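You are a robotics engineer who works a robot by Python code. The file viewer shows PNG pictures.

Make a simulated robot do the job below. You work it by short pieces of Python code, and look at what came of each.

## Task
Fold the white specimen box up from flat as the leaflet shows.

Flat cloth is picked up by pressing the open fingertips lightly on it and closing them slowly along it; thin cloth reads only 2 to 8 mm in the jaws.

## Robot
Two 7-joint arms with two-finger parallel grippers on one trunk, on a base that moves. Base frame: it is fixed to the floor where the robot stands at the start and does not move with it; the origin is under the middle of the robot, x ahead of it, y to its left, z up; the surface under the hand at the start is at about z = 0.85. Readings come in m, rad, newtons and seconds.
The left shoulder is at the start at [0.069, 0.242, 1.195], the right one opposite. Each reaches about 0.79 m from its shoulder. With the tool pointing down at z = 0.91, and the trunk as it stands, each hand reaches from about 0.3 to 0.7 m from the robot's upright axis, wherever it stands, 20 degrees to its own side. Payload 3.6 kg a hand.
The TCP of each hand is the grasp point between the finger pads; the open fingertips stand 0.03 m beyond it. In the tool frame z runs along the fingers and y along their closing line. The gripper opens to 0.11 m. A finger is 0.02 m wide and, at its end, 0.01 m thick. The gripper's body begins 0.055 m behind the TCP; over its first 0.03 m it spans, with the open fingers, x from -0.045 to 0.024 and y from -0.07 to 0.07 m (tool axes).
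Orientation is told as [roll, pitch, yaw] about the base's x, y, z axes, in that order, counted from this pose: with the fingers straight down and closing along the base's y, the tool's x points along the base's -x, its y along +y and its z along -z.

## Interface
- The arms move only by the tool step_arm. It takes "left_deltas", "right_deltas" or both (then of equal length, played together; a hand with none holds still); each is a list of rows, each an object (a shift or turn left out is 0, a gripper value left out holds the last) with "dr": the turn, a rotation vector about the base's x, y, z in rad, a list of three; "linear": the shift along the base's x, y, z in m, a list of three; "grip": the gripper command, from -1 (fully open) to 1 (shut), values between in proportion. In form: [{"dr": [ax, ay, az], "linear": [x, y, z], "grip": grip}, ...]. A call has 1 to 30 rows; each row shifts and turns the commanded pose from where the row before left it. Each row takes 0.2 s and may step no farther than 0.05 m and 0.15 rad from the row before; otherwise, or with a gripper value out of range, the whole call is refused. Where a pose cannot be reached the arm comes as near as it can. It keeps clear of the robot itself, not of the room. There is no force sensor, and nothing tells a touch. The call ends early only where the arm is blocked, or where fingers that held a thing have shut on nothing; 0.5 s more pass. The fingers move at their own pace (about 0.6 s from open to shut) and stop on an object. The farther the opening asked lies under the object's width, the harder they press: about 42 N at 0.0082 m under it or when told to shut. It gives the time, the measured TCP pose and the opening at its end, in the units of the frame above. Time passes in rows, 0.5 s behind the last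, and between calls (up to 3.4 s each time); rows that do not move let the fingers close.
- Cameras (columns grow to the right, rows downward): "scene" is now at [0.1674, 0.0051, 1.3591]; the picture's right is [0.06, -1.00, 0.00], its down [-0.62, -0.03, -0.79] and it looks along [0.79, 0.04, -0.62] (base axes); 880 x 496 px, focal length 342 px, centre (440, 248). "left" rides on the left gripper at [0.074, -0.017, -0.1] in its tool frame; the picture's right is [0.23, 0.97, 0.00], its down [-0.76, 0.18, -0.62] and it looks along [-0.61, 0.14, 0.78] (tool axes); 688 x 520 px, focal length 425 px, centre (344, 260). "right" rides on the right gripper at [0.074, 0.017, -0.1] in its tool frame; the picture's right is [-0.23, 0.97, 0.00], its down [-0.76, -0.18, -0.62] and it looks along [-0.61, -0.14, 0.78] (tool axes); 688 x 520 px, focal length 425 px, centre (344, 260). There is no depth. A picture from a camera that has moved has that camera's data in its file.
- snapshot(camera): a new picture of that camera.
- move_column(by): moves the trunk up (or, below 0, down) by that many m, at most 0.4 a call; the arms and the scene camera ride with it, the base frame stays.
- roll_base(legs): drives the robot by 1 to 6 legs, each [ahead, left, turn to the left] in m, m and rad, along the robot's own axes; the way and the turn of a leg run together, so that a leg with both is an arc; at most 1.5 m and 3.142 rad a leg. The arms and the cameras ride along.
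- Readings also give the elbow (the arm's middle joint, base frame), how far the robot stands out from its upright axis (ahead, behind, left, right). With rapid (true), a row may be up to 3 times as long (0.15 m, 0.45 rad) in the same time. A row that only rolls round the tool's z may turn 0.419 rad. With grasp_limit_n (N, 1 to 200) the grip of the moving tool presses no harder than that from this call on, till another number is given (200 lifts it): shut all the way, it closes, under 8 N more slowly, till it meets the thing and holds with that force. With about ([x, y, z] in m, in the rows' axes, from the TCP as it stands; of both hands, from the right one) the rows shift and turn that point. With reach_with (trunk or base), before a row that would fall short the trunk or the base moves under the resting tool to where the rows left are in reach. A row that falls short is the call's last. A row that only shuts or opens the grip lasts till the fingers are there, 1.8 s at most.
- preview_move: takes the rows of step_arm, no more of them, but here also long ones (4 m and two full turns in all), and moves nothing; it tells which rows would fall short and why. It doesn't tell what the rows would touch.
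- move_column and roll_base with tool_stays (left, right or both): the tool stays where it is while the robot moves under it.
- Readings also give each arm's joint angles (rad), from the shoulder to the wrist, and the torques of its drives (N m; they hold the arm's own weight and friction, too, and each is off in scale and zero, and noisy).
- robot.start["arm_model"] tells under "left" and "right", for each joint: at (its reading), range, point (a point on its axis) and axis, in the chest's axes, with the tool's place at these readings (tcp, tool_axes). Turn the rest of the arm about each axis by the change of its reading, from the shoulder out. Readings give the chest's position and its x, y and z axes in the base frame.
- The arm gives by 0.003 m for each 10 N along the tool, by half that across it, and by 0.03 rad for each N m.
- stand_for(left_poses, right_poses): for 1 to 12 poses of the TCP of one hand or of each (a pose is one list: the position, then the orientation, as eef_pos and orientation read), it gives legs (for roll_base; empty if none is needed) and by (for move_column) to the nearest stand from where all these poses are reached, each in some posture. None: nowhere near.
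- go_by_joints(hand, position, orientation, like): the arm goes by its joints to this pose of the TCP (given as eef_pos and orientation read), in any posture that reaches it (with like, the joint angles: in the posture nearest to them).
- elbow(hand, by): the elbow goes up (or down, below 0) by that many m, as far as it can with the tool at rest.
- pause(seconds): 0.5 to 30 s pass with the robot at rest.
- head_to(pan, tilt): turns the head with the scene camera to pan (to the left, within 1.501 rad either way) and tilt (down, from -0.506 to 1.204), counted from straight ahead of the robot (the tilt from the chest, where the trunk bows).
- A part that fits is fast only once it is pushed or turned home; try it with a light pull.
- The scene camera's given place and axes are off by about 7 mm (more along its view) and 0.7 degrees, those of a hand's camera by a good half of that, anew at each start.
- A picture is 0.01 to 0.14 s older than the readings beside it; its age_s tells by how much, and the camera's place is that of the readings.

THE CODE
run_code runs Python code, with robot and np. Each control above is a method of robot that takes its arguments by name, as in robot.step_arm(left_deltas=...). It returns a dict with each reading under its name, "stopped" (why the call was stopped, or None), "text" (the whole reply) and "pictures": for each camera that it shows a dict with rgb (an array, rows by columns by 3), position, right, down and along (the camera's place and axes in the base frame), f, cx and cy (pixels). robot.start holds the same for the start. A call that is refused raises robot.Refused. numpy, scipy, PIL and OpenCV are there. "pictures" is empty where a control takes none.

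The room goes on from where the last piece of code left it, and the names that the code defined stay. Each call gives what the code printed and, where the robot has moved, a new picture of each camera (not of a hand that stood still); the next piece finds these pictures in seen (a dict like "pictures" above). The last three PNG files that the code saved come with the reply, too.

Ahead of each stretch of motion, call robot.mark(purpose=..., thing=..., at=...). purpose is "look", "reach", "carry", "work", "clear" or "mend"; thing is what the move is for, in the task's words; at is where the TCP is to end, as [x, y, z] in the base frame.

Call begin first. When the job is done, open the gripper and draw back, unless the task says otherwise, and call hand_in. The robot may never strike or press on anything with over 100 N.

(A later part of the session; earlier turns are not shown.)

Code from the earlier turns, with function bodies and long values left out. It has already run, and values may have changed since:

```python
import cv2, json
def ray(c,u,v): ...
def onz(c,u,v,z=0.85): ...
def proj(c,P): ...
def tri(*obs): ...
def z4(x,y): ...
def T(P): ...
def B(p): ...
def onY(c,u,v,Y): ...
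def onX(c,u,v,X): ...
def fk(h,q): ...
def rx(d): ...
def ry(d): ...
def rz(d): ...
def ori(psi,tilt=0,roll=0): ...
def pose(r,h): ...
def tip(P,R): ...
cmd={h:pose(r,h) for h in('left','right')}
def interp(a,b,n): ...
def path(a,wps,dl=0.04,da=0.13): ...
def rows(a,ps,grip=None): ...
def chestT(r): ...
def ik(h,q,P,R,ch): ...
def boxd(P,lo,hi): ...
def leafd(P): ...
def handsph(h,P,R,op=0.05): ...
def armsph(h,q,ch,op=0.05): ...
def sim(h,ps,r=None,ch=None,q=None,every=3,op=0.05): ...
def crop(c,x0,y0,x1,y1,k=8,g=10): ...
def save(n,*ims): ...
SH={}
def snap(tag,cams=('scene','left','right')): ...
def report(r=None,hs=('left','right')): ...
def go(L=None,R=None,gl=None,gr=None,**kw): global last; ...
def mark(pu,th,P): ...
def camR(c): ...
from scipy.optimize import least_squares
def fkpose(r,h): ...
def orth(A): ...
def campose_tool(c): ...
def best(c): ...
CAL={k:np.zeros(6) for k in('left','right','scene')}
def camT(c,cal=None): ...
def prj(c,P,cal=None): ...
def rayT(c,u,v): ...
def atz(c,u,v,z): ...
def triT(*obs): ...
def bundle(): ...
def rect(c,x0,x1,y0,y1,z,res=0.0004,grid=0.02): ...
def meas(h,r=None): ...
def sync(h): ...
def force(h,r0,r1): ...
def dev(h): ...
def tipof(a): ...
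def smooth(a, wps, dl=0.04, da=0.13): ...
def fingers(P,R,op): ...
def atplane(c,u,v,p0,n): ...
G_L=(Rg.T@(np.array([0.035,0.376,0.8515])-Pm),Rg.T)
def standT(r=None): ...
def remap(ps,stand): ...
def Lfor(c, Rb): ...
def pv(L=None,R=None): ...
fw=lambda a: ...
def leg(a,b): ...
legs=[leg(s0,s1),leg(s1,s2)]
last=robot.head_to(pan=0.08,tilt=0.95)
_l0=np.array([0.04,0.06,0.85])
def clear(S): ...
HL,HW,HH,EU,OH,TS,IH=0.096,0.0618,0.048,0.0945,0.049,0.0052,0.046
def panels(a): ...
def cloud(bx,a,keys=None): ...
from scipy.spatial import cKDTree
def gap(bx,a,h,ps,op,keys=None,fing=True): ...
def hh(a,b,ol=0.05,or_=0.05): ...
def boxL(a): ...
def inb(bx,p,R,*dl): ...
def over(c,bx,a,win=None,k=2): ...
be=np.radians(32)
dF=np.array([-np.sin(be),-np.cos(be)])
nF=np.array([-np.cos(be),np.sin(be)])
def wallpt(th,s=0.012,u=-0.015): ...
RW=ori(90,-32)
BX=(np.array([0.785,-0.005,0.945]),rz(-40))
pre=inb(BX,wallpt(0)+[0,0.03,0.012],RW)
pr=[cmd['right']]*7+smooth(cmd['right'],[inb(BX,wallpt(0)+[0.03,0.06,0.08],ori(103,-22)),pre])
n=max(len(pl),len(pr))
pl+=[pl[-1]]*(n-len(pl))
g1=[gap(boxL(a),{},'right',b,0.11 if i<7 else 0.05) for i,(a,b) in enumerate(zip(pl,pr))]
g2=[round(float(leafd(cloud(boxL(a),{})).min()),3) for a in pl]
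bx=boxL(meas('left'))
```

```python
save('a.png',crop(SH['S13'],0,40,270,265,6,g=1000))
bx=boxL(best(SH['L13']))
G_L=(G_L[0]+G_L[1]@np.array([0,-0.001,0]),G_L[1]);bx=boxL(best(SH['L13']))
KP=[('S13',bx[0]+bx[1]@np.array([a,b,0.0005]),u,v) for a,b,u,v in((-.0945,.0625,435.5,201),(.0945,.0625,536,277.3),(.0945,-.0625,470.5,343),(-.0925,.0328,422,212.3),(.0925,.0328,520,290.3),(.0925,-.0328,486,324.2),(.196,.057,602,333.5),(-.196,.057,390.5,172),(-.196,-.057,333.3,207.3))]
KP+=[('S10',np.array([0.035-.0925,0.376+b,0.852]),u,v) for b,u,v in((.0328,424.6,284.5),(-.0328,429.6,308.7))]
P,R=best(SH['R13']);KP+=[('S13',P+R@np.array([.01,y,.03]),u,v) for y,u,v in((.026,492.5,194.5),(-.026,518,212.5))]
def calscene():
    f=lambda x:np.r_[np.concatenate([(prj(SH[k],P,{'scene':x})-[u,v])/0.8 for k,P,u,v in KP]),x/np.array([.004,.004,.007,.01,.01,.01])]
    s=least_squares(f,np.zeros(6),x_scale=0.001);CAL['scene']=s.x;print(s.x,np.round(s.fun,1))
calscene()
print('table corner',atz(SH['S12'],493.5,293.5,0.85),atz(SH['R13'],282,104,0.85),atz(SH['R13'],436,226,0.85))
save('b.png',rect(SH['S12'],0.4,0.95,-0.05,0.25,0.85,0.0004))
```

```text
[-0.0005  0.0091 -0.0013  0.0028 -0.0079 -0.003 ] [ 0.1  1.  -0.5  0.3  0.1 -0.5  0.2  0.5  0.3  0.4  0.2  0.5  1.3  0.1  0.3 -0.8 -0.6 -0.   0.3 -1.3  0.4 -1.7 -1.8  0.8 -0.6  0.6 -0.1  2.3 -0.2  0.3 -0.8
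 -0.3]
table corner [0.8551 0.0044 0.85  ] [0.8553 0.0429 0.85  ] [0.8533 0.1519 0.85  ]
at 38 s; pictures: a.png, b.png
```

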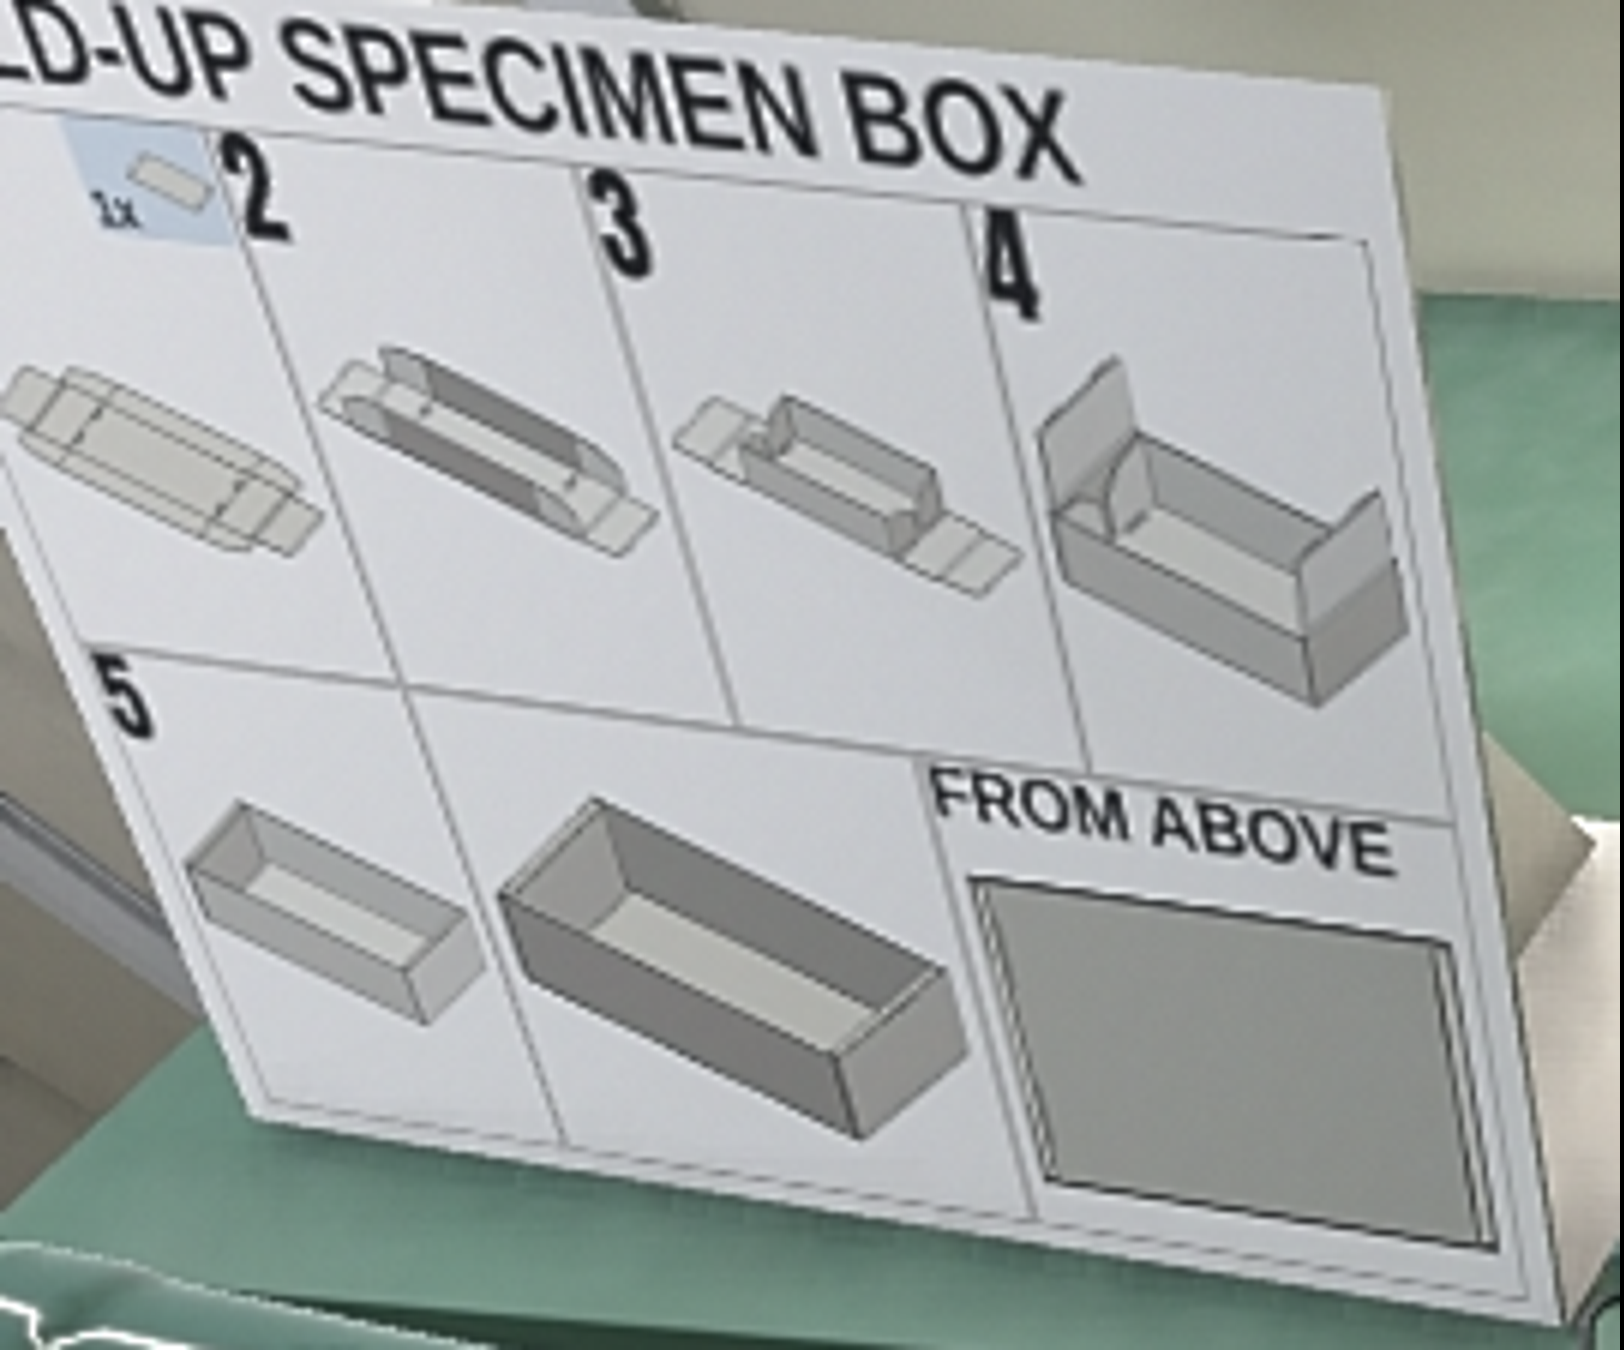

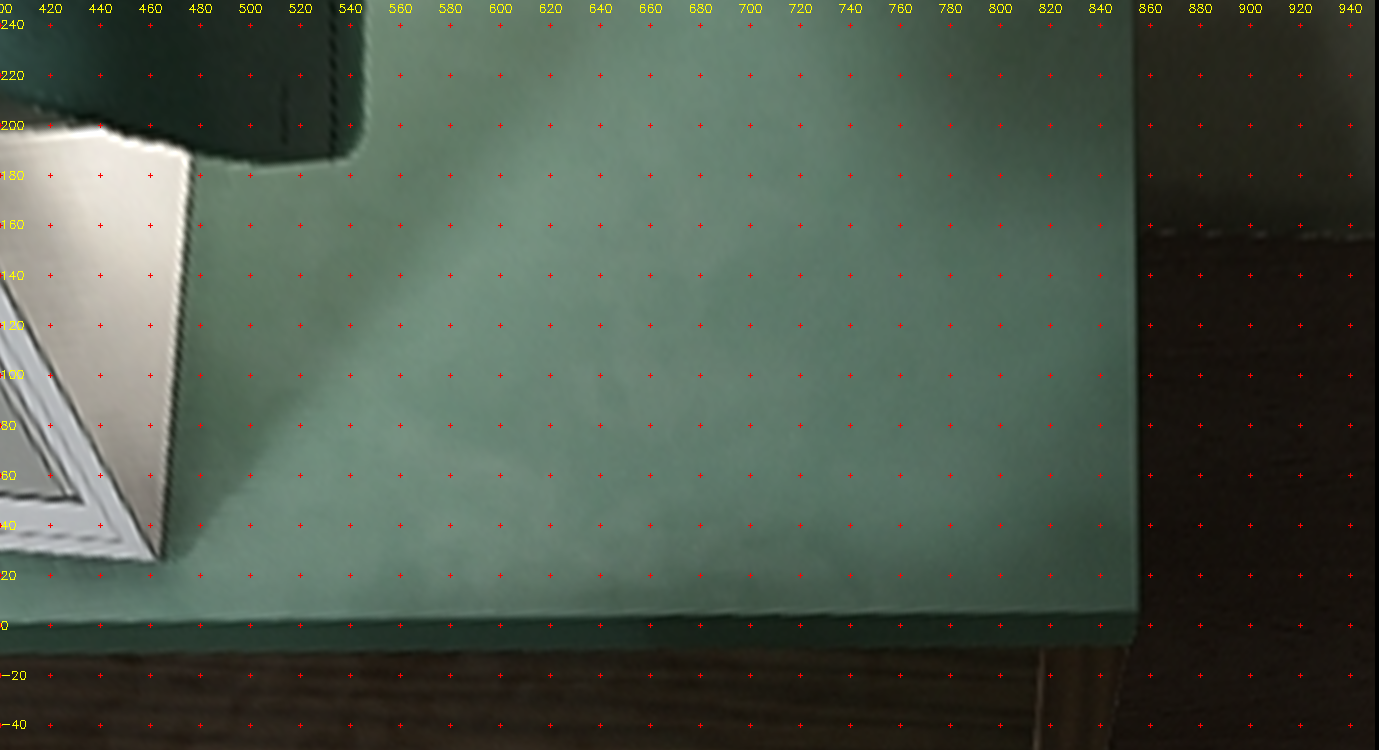

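```python
sync('right')
pr=path(cmd['right'],[inb(bx,wallpt(0,0.018)+[0,0.005,0],RW,0.018)])+[inb(bx,wallpt(t,np.interp(t,[0,50],[0.018,0.012])),RW) for t in(0,10,20,32,44,56,68,80,90,96)]
mark('work','far long wall of the box',inb(bx,wallpt(112),RW)[0])
ra=last
go(R=pr);dev('right');dev('left');print(force('left',ra,last))
snap(14)
bx=boxL(meas('left'))
save('a.png',over('S14',bx,{'b':96},(300,120,620,400),4));save('b.png',over('R14',bx,{'b':96}))
```

```text
t 41.4 stopped None chest [ 0.8083 -0.3532  1.1985]
right tip [0.8188 0.0562 0.9728] dev mm [ 1.1  1.1 -2.8] rot [ 0.009 -0.    -0.005] op 0.0498
   q [1.649, 0.367, -1.592, 1.389, -1.6, 1.721, -1.983] tq [14.83, -1.56, 10.17, 1.46, 0.84, 0.29, -0.09] elb [ 1.13 -0.03  1.18] {'leaf': 0.304, 'table': 0.174, 'wall': 0.161, 'shelf': 0.183}
   right best tip [0.8201 0.0556 0.9734] dev [ 2.4  0.6 -2.2]
   left best tip [0.7061 0.0081 0.9449] dev [ 1.2 -2.  -0.5]
[-1.7036 -2.9808  1.1777]
at 41 s; pictures: scene, right, a.png, b.png
```

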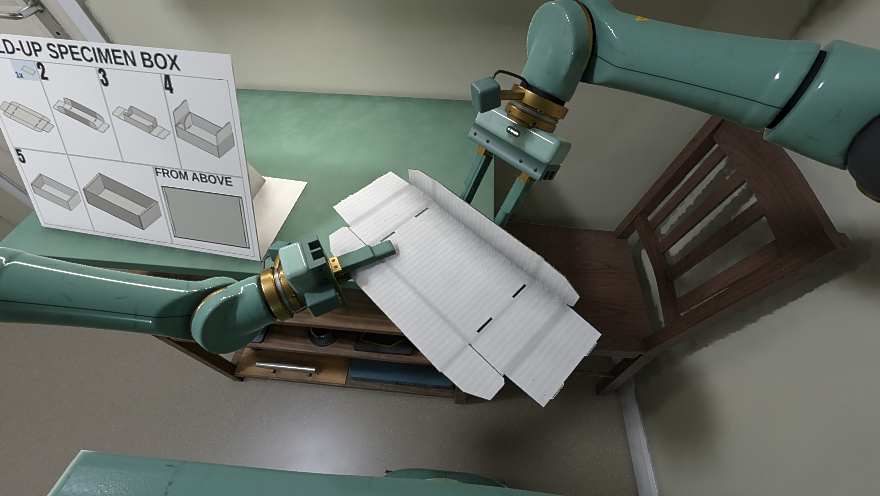

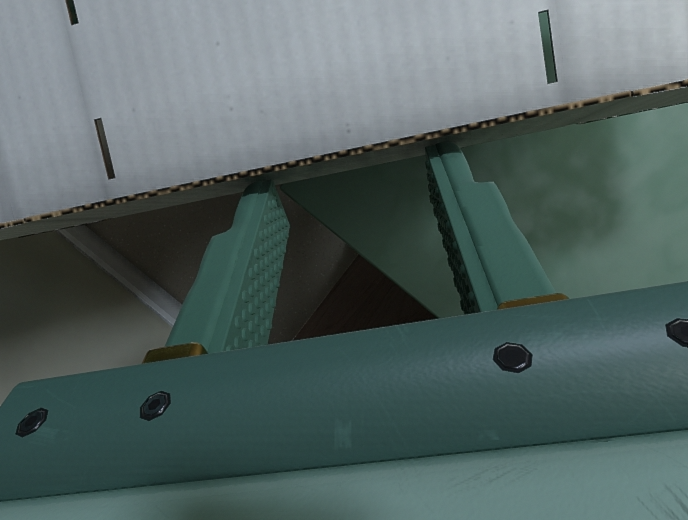

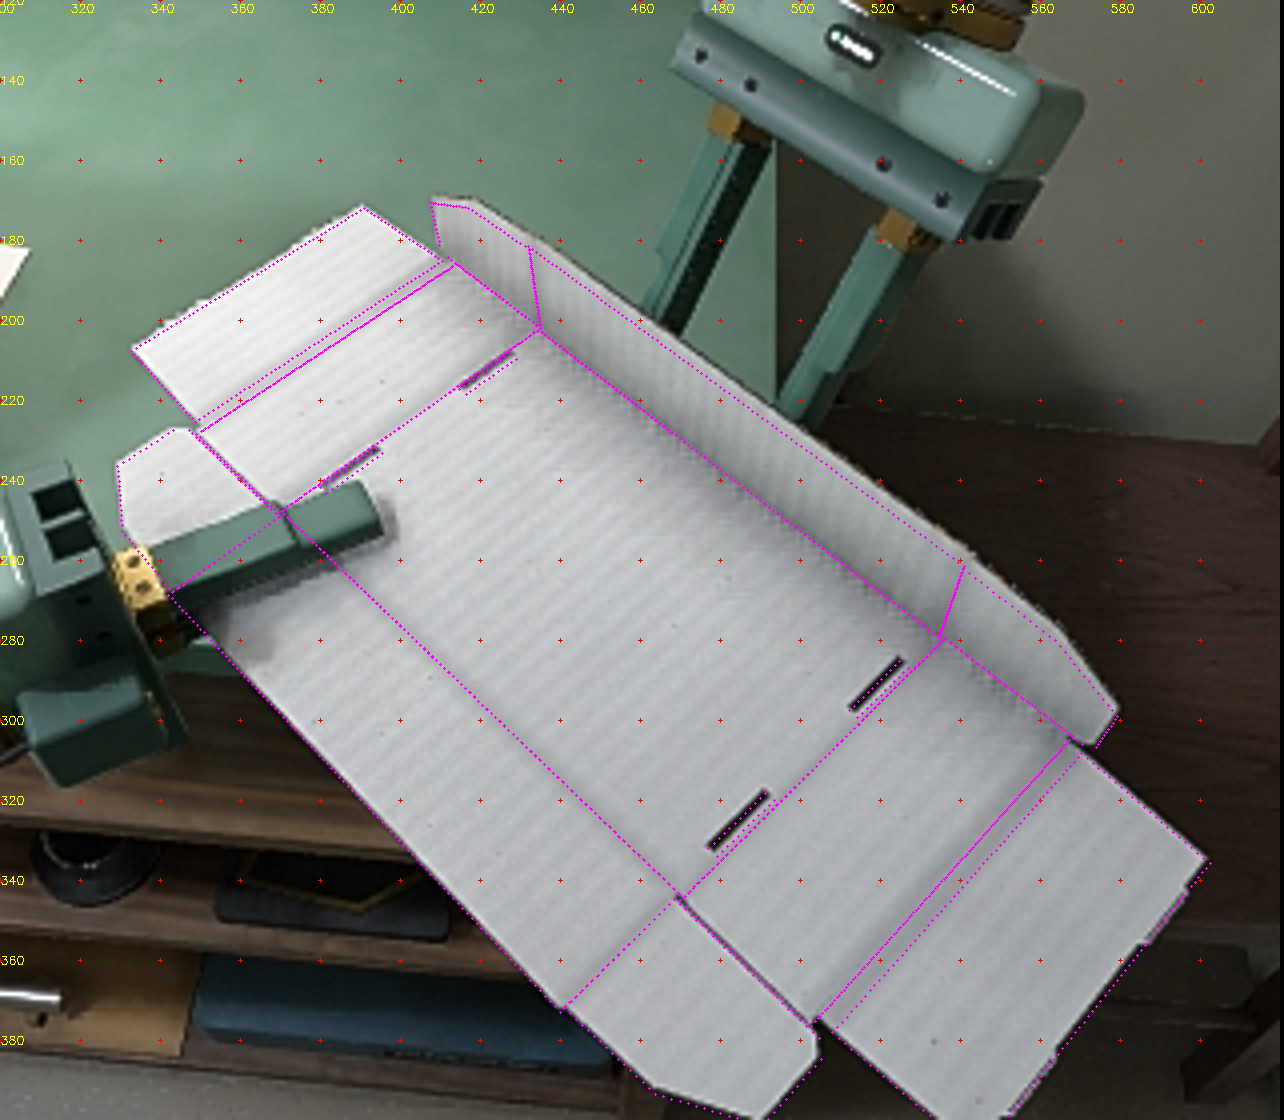

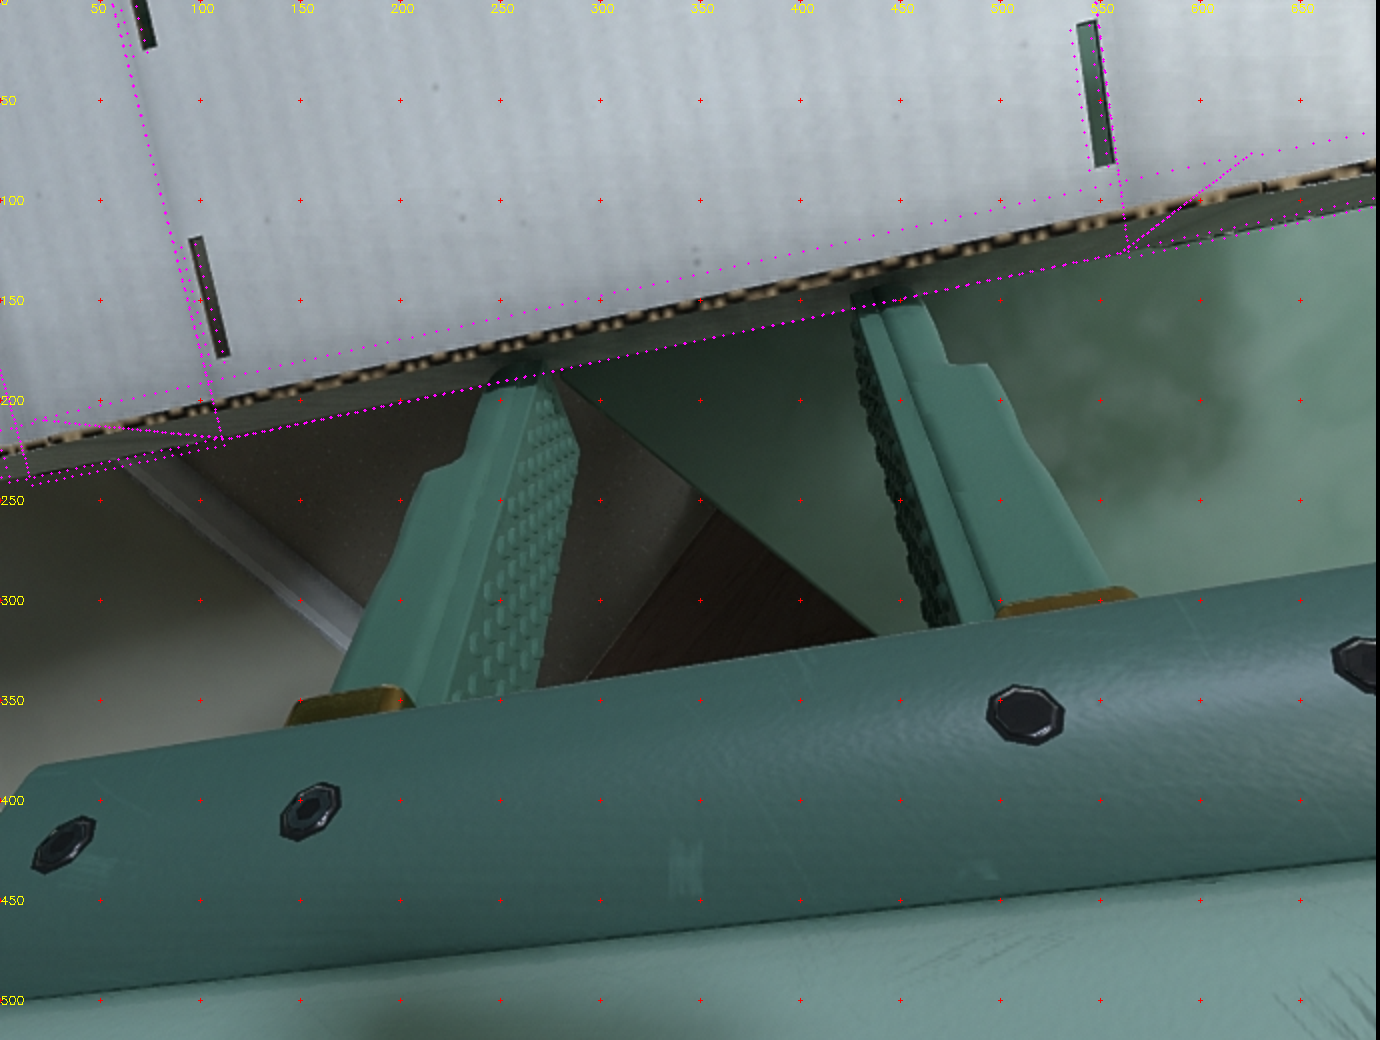

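```python
go(R=[inb(bx,wallpt(t),RW) for t in(104,111,117)]);dev('right');print(force('left',ra,last))
snap(15,('scene','right'))
save('b.png',over('R15',bx,{'b':112}))
```

```text
t 42.3 stopped None chest [ 0.8082 -0.3532  1.1985]
right tip [0.8095 0.0436 0.9708] dev mm [ 0.  -0.1 -1. ] rot [ 0.004 -0.005 -0.006] op 0.0498
   q [1.634, 0.365, -1.583, 1.436, -1.606, 1.693, -1.916] tq [14.73, -2.13, 10.01, 1.49, 0.86, 0.3, -0.06] elb [ 1.13 -0.03  1.17] {'leaf': 0.297, 'table': 0.17, 'wall': 0.162, 'shelf': 0.195}
   right best tip [0.811  0.0437 0.9704] dev [ 1.5 -0.  -1.4]
[-2.5187 -2.8041  0.6318]
at 42 s; pictures: scene, right, b.png
```

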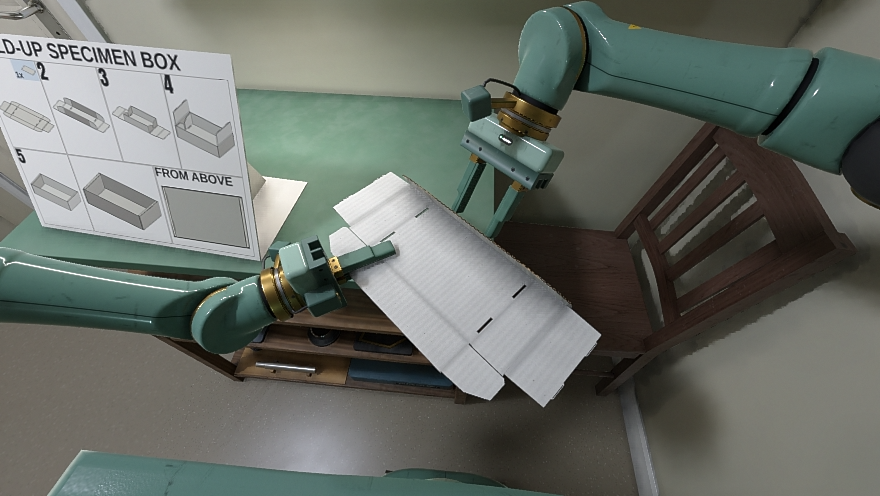

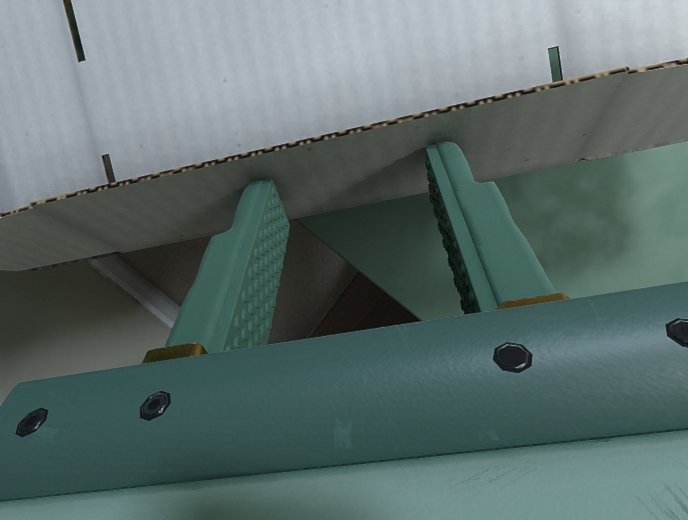

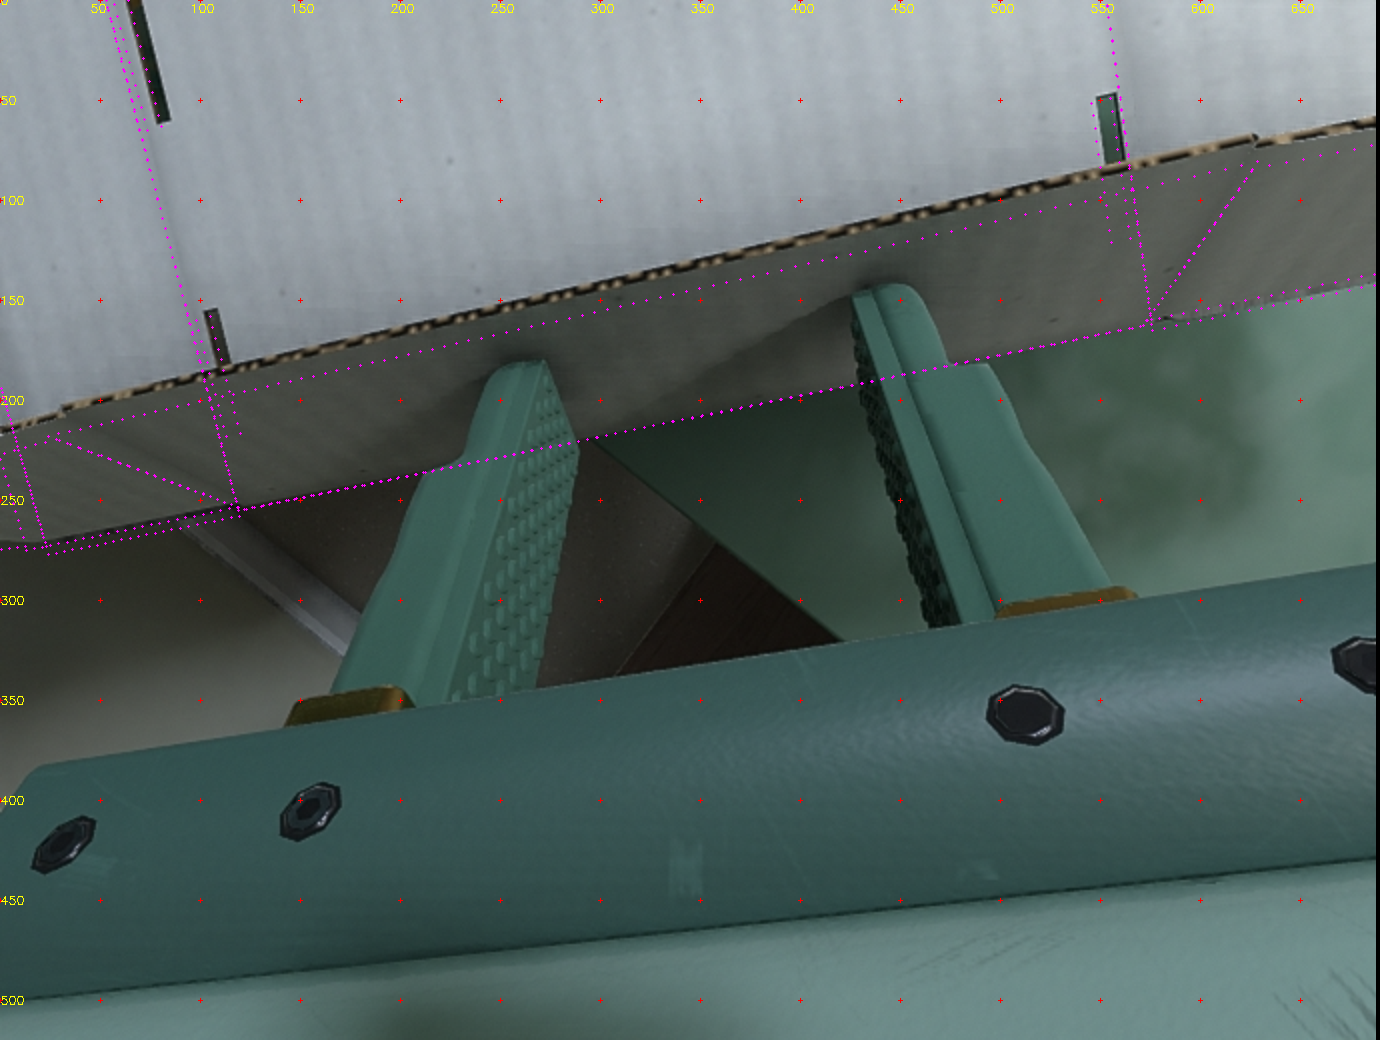

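```python
mark('clear','far long wall of the box',inb(bx,wallpt(72),RW)[0])
go(R=[inb(bx,wallpt(t),RW) for t in(106,95,84,72)]);dev('right');print(force('left',ra,last))
snap(16,('scene','right'))
def angle(c,bx,a,key,pan,edge,u,v,lo=0,hi=200):
    # angle of hinge key at which the given panel edge passes through the pixel
    out=[];prev=None
    for t in np.arange(lo,hi,0.5):
        pl=panels(dict(a,**{key:t}))[pan];x,y=prj(SH[c],bx[0]+pl[list(edge)]@bx[1].T)
        s=(y-x)[0]*(v-x[1])-(y-x)[1]*(u-x[0])
        if prev is not None and s*prev<0: out.append(float(t))
        prev=s
    return out
print(angle('R14',bx,{},'b','b',(2,3),350,152),angle('R15',bx,{},'b','b',(2,3),350,130.5))
save('b.png',over('R16',bx,{'b':90}))
```

```text
t 43.6 stopped None chest [ 0.8084 -0.3533  1.1985]
right tip [0.8277 0.0624 0.9724] dev mm [ 0.5 -2.3 -0.9] rot [ 0.    -0.003 -0.005] op 0.0498
   q [1.651, 0.37, -1.599, 1.356, -1.595, 1.74, -2.018] tq [15.53, -0.01, 9.54, 0.93, 0.44, 0.25, -0.01] elb [ 1.13 -0.03  1.18] {'leaf': 0.311, 'table': 0.172, 'wall': 0.16, 'shelf': 0.179}
   right best tip [0.8275 0.0627 0.9725] dev [ 0.3 -2.  -0.8]
[ 0.214  -0.6104  0.783 ]
[91.0] [118.0]
at 44 s; pictures: scene, right, b.png
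```

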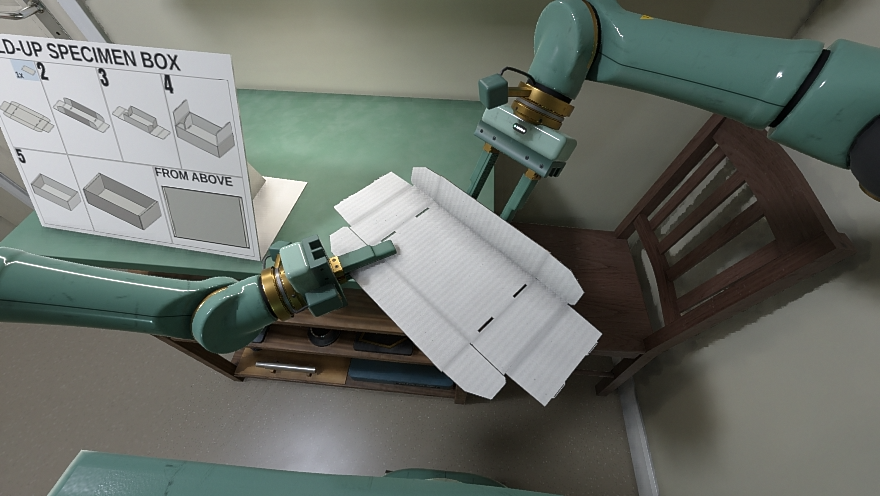

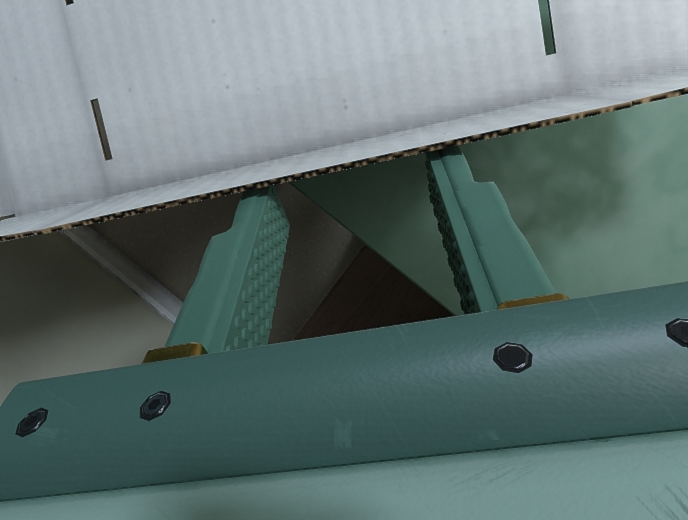

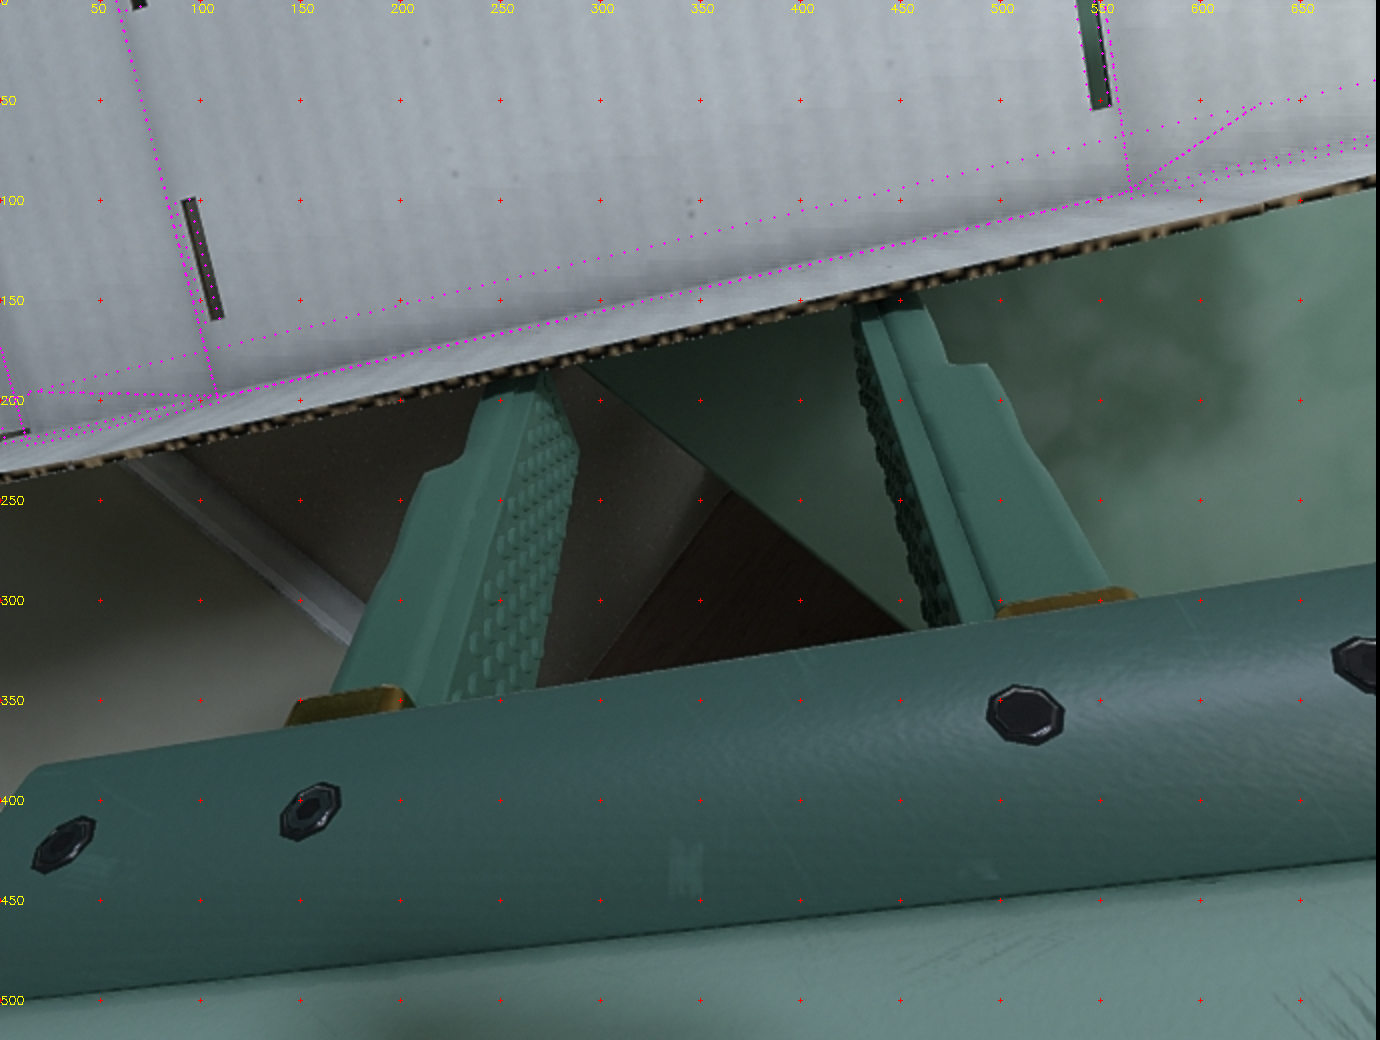

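```python
print(angle('R16',bx,{},'b','b',(2,3),350,164))
mark('clear','far long wall of the box',inb(bx,wallpt(42),RW)[0])
go(R=[inb(bx,wallpt(t)+[0,d,0],RW) for t,d in((60,0.002),(48,0.005))]);dev('right');print(force('left',ra,last))
snap(17,('scene','right'))
save('b.png',over('R17',bx,{'b':60}))
```

```text
[75.0]
t 44.4 stopped None chest [ 0.8083 -0.3532  1.1985]
right tip [0.8403 0.078  0.9618] dev mm [ 0.7 -1.5 -2.5] rot [-0.001 -0.002 -0.005] op 0.0498
   q [1.646, 0.368, -1.62, 1.279, -1.593, 1.763, -2.105] tq [15.55, 0.65, 8.89, 0.47, 0.26, 0.21, -0.08] elb [ 1.13 -0.03  1.18] {'leaf': 0.324, 'table': 0.163, 'wall': 0.161, 'shelf': 0.175}
   right best tip [0.8411 0.0785 0.963 ] dev [ 1.4 -1.  -1.3]
[1.7278 0.9484 0.2919]
at 44 s; pictures: scene, right, b.png
```

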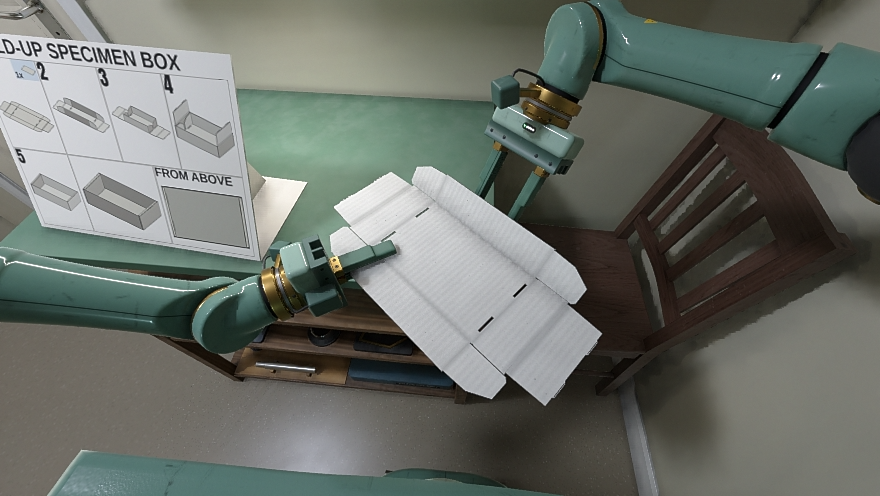

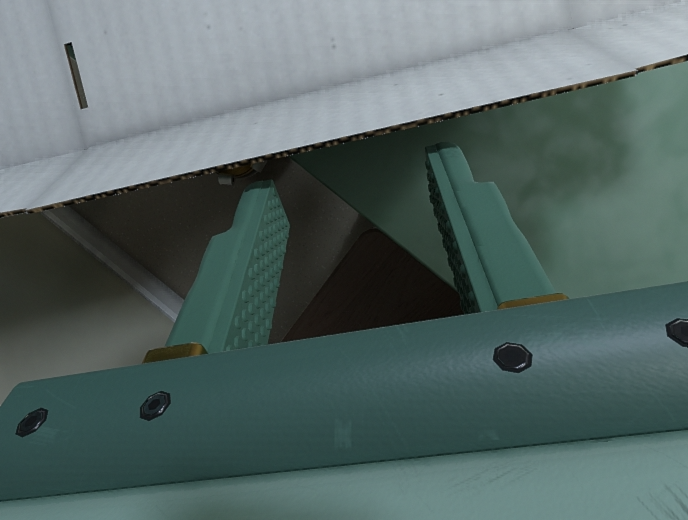

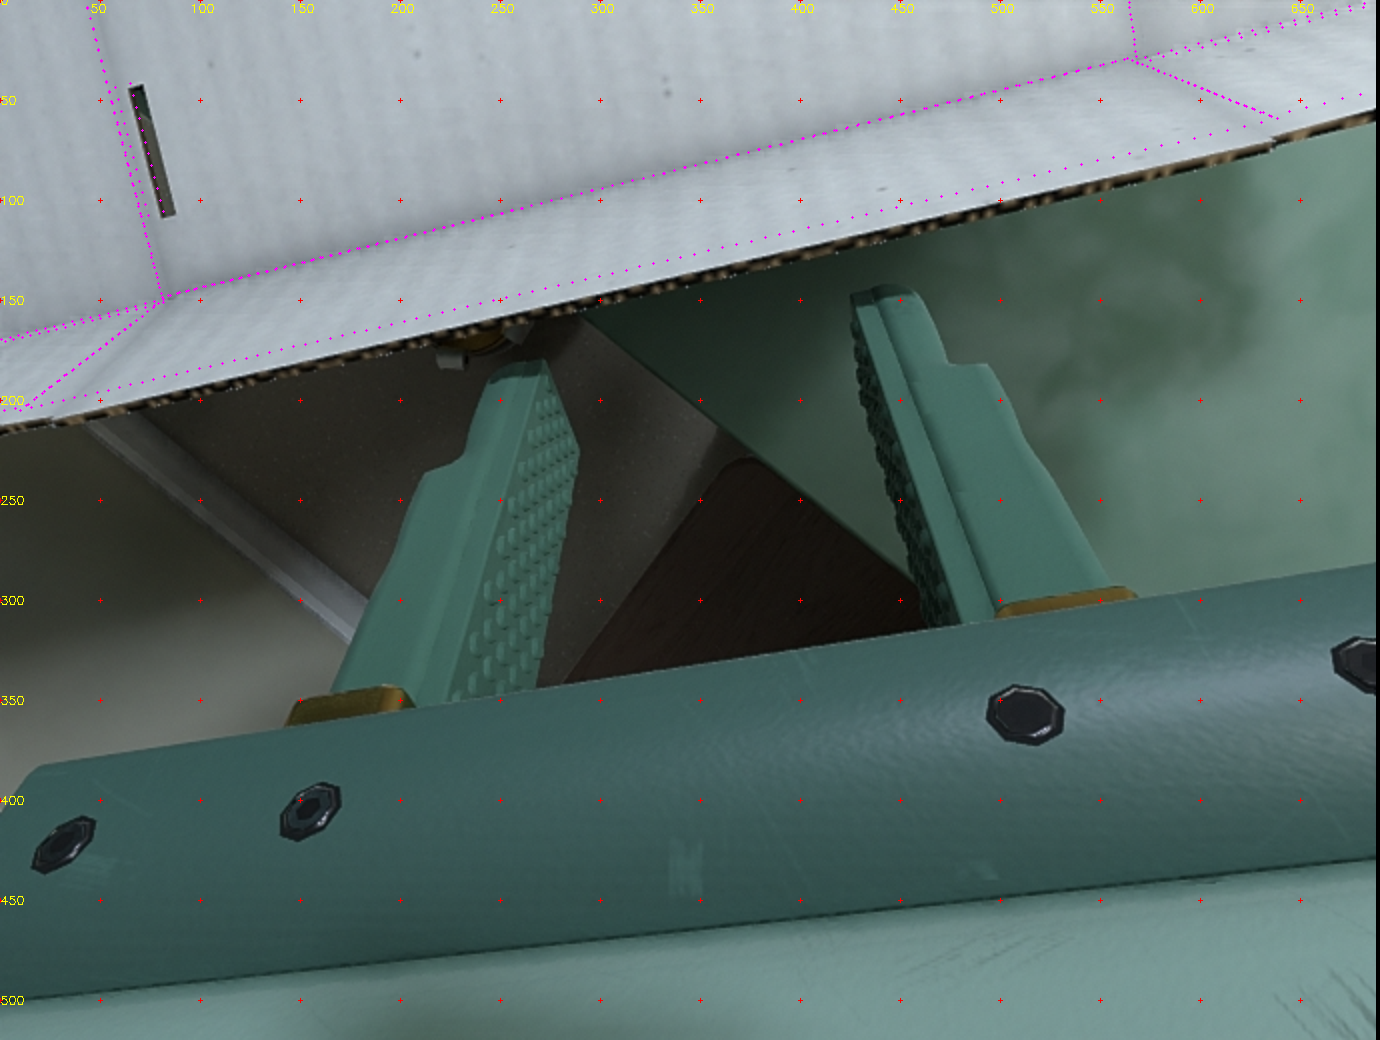

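```python
print(angle('R17',bx,{},'b','b',(2,3),350,138))
def wallpose(th,beta,s=0.012,u=-0.02):
    b=np.radians(beta);d=np.array([-np.sin(b),-np.cos(b)]);n=np.array([-np.cos(b),np.sin(b)])
    t=np.radians(th);e=np.array([np.cos(t),np.sin(t)]);o=np.array([HW,0])+0.001*np.array([e[1],-e[0]])
    c=o+HH*e+s*d if th<90-beta else o+(HH-s)*e
    return np.r_[u,c-0.01*n],ori(90,-beta)
rb=last
mark('work','far long wall of the box: overbend the crease',inb(bx,*wallpose(155,18))[0])
go(R=[inb(bx,*wallpose(t,b,0.011,-0.015)) for t,b in((58,32),(72,32),(86,31),(100,30),(112,28),(122,26),(130,24),(137,22))],L=[cmd['left']],grasp_limit_n=42);dev('right');print(force('left',rb,last),force('right',rb,last))
snap(18,('scene','right'))
save('b.png',over('R18',bx,{'b':137}))
```

```text
[56.5]
t 46.3 stopped None chest [ 0.8082 -0.3533  1.1985]
left tip [0.7067 0.0086 0.9434] dev mm [ 1.8 -1.5 -1.8] rot [-0.     0.004 -0.002] op 0.0016
   q [1.393, 1.047, -2.182, 2.124, -1.538, -0.785, 1.337] tq [13.27, 1.44, 8.63, 5.51, -0.09, -1.18, -0.08] elb [ 0.31 -0.18  1.13] {'leaf': 0.061, 'table': 0.039, 'wall': 0.692, 'shelf': 0.473}
right tip [0.8019 0.037  0.9641] dev mm [-0.9  1.  -2.7] rot [ 0.004  0.002 -0.006] op 0.05
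   q [1.688, 0.335, -1.627, 1.55, -1.724, 1.642, -1.744] tq [14.63, -1.35, 9.74, 0.49, 0.49, 0.06, -0.11] elb [ 1.12 -0.02  1.19] {'leaf': 0.282, 'table': 0.178, 'wall': 0.171, 'shelf': 0.213}
   right best tip [0.8032 0.0371 0.9649] dev [ 0.4  1.1 -1.9]
[-4.4287 -3.9332 -0.777 ] [2.8653 0.9291 1.0447]
at 46 s; pictures: scene, right, b.png
```

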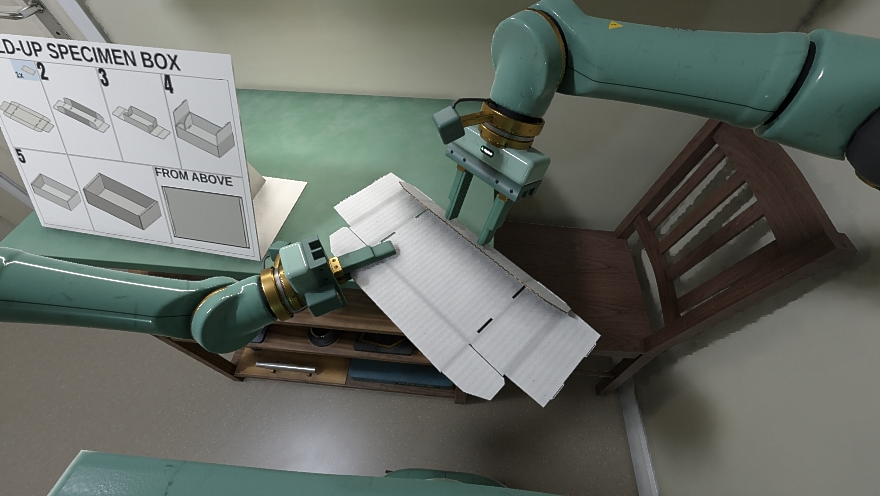

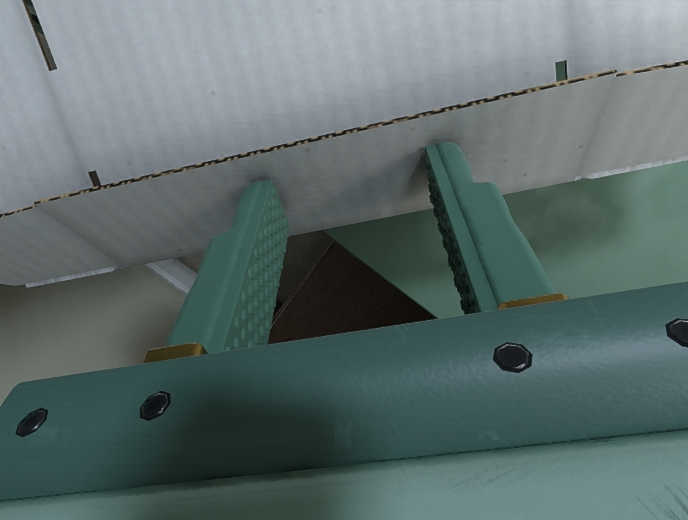

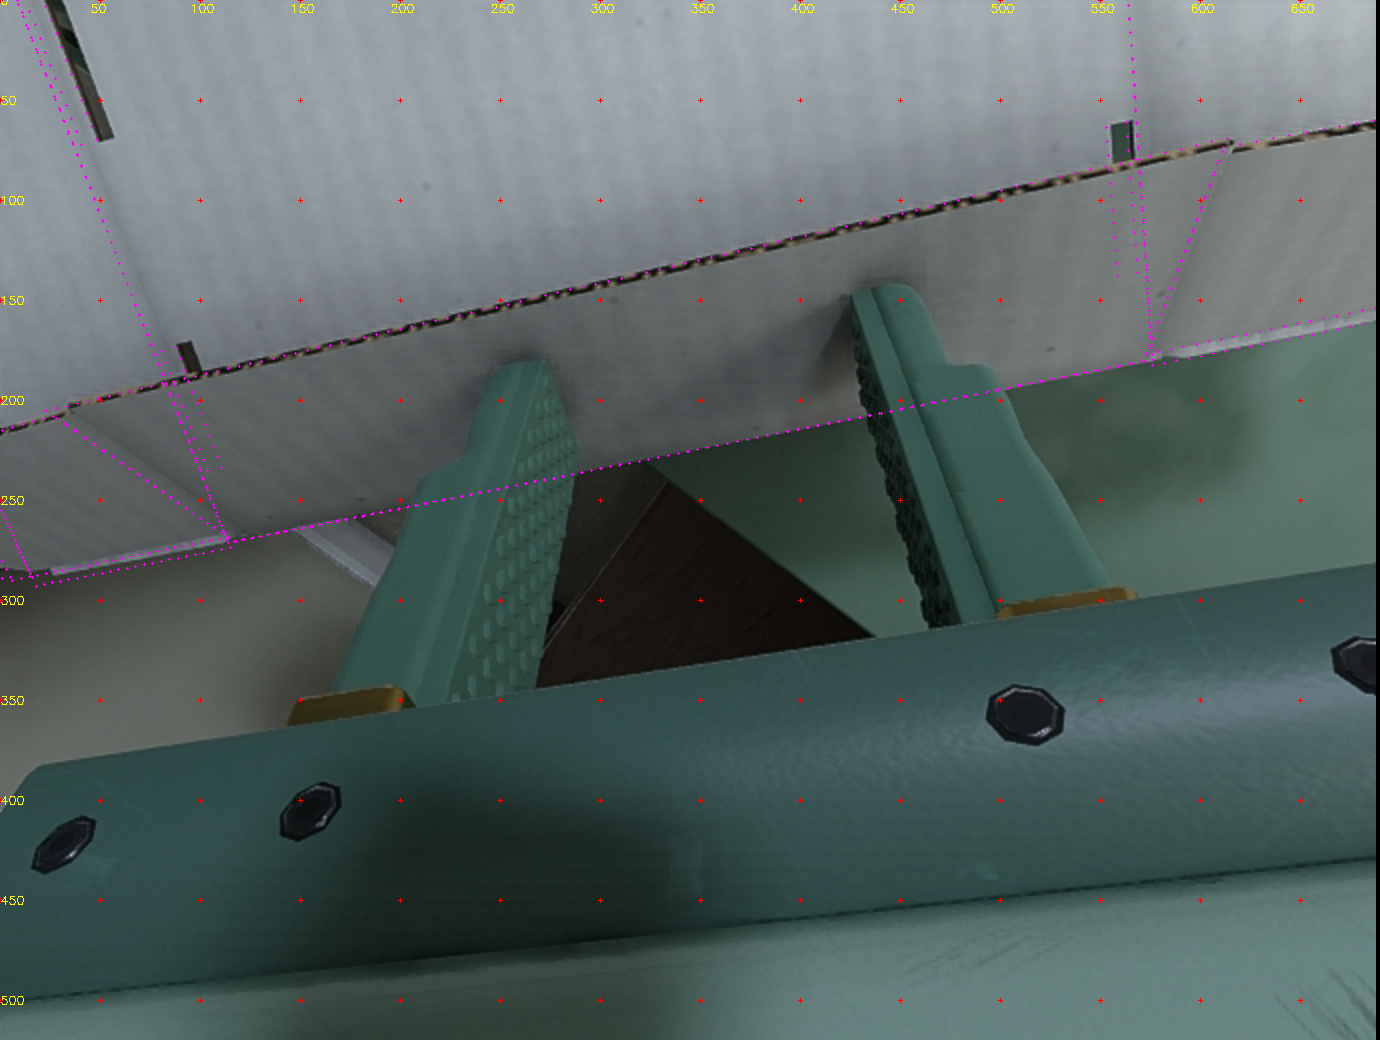

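```python
go(R=[inb(bx,*wallpose(t,b,0.011,-0.015)) for t,b in((145,20),(152,18),(157,17))]);dev('right');print(force('left',rb,last),force('right',rb,last))
snap(19,('scene','right'))
save('b.png',over('R19',bx,{'b':157}))
```

```text
t 47.4 stopped None chest [ 0.8083 -0.3532  1.1985]
right tip [0.8    0.0325 0.9573] dev mm [1.5 1.8 0.3] rot [ 0.007 -0.003 -0.003] op 0.0494
   q [1.712, 0.307, -1.662, 1.599, -1.794, 1.625, -1.656] tq [11.64, -4.11, 9.17, 3.42, 1.03, -0.18, -0.12] elb [ 1.11 -0.02  1.19] {'leaf': 0.275, 'table': 0.176, 'wall': 0.179, 'shelf': 0.228}
   right best tip [0.8    0.0331 0.9574] dev [1.6 2.4 0.4]
[-10.2459  -9.3156  -5.6261] [7.8336 4.3904 6.8542]
at 48 s; pictures: scene, right, b.png
```

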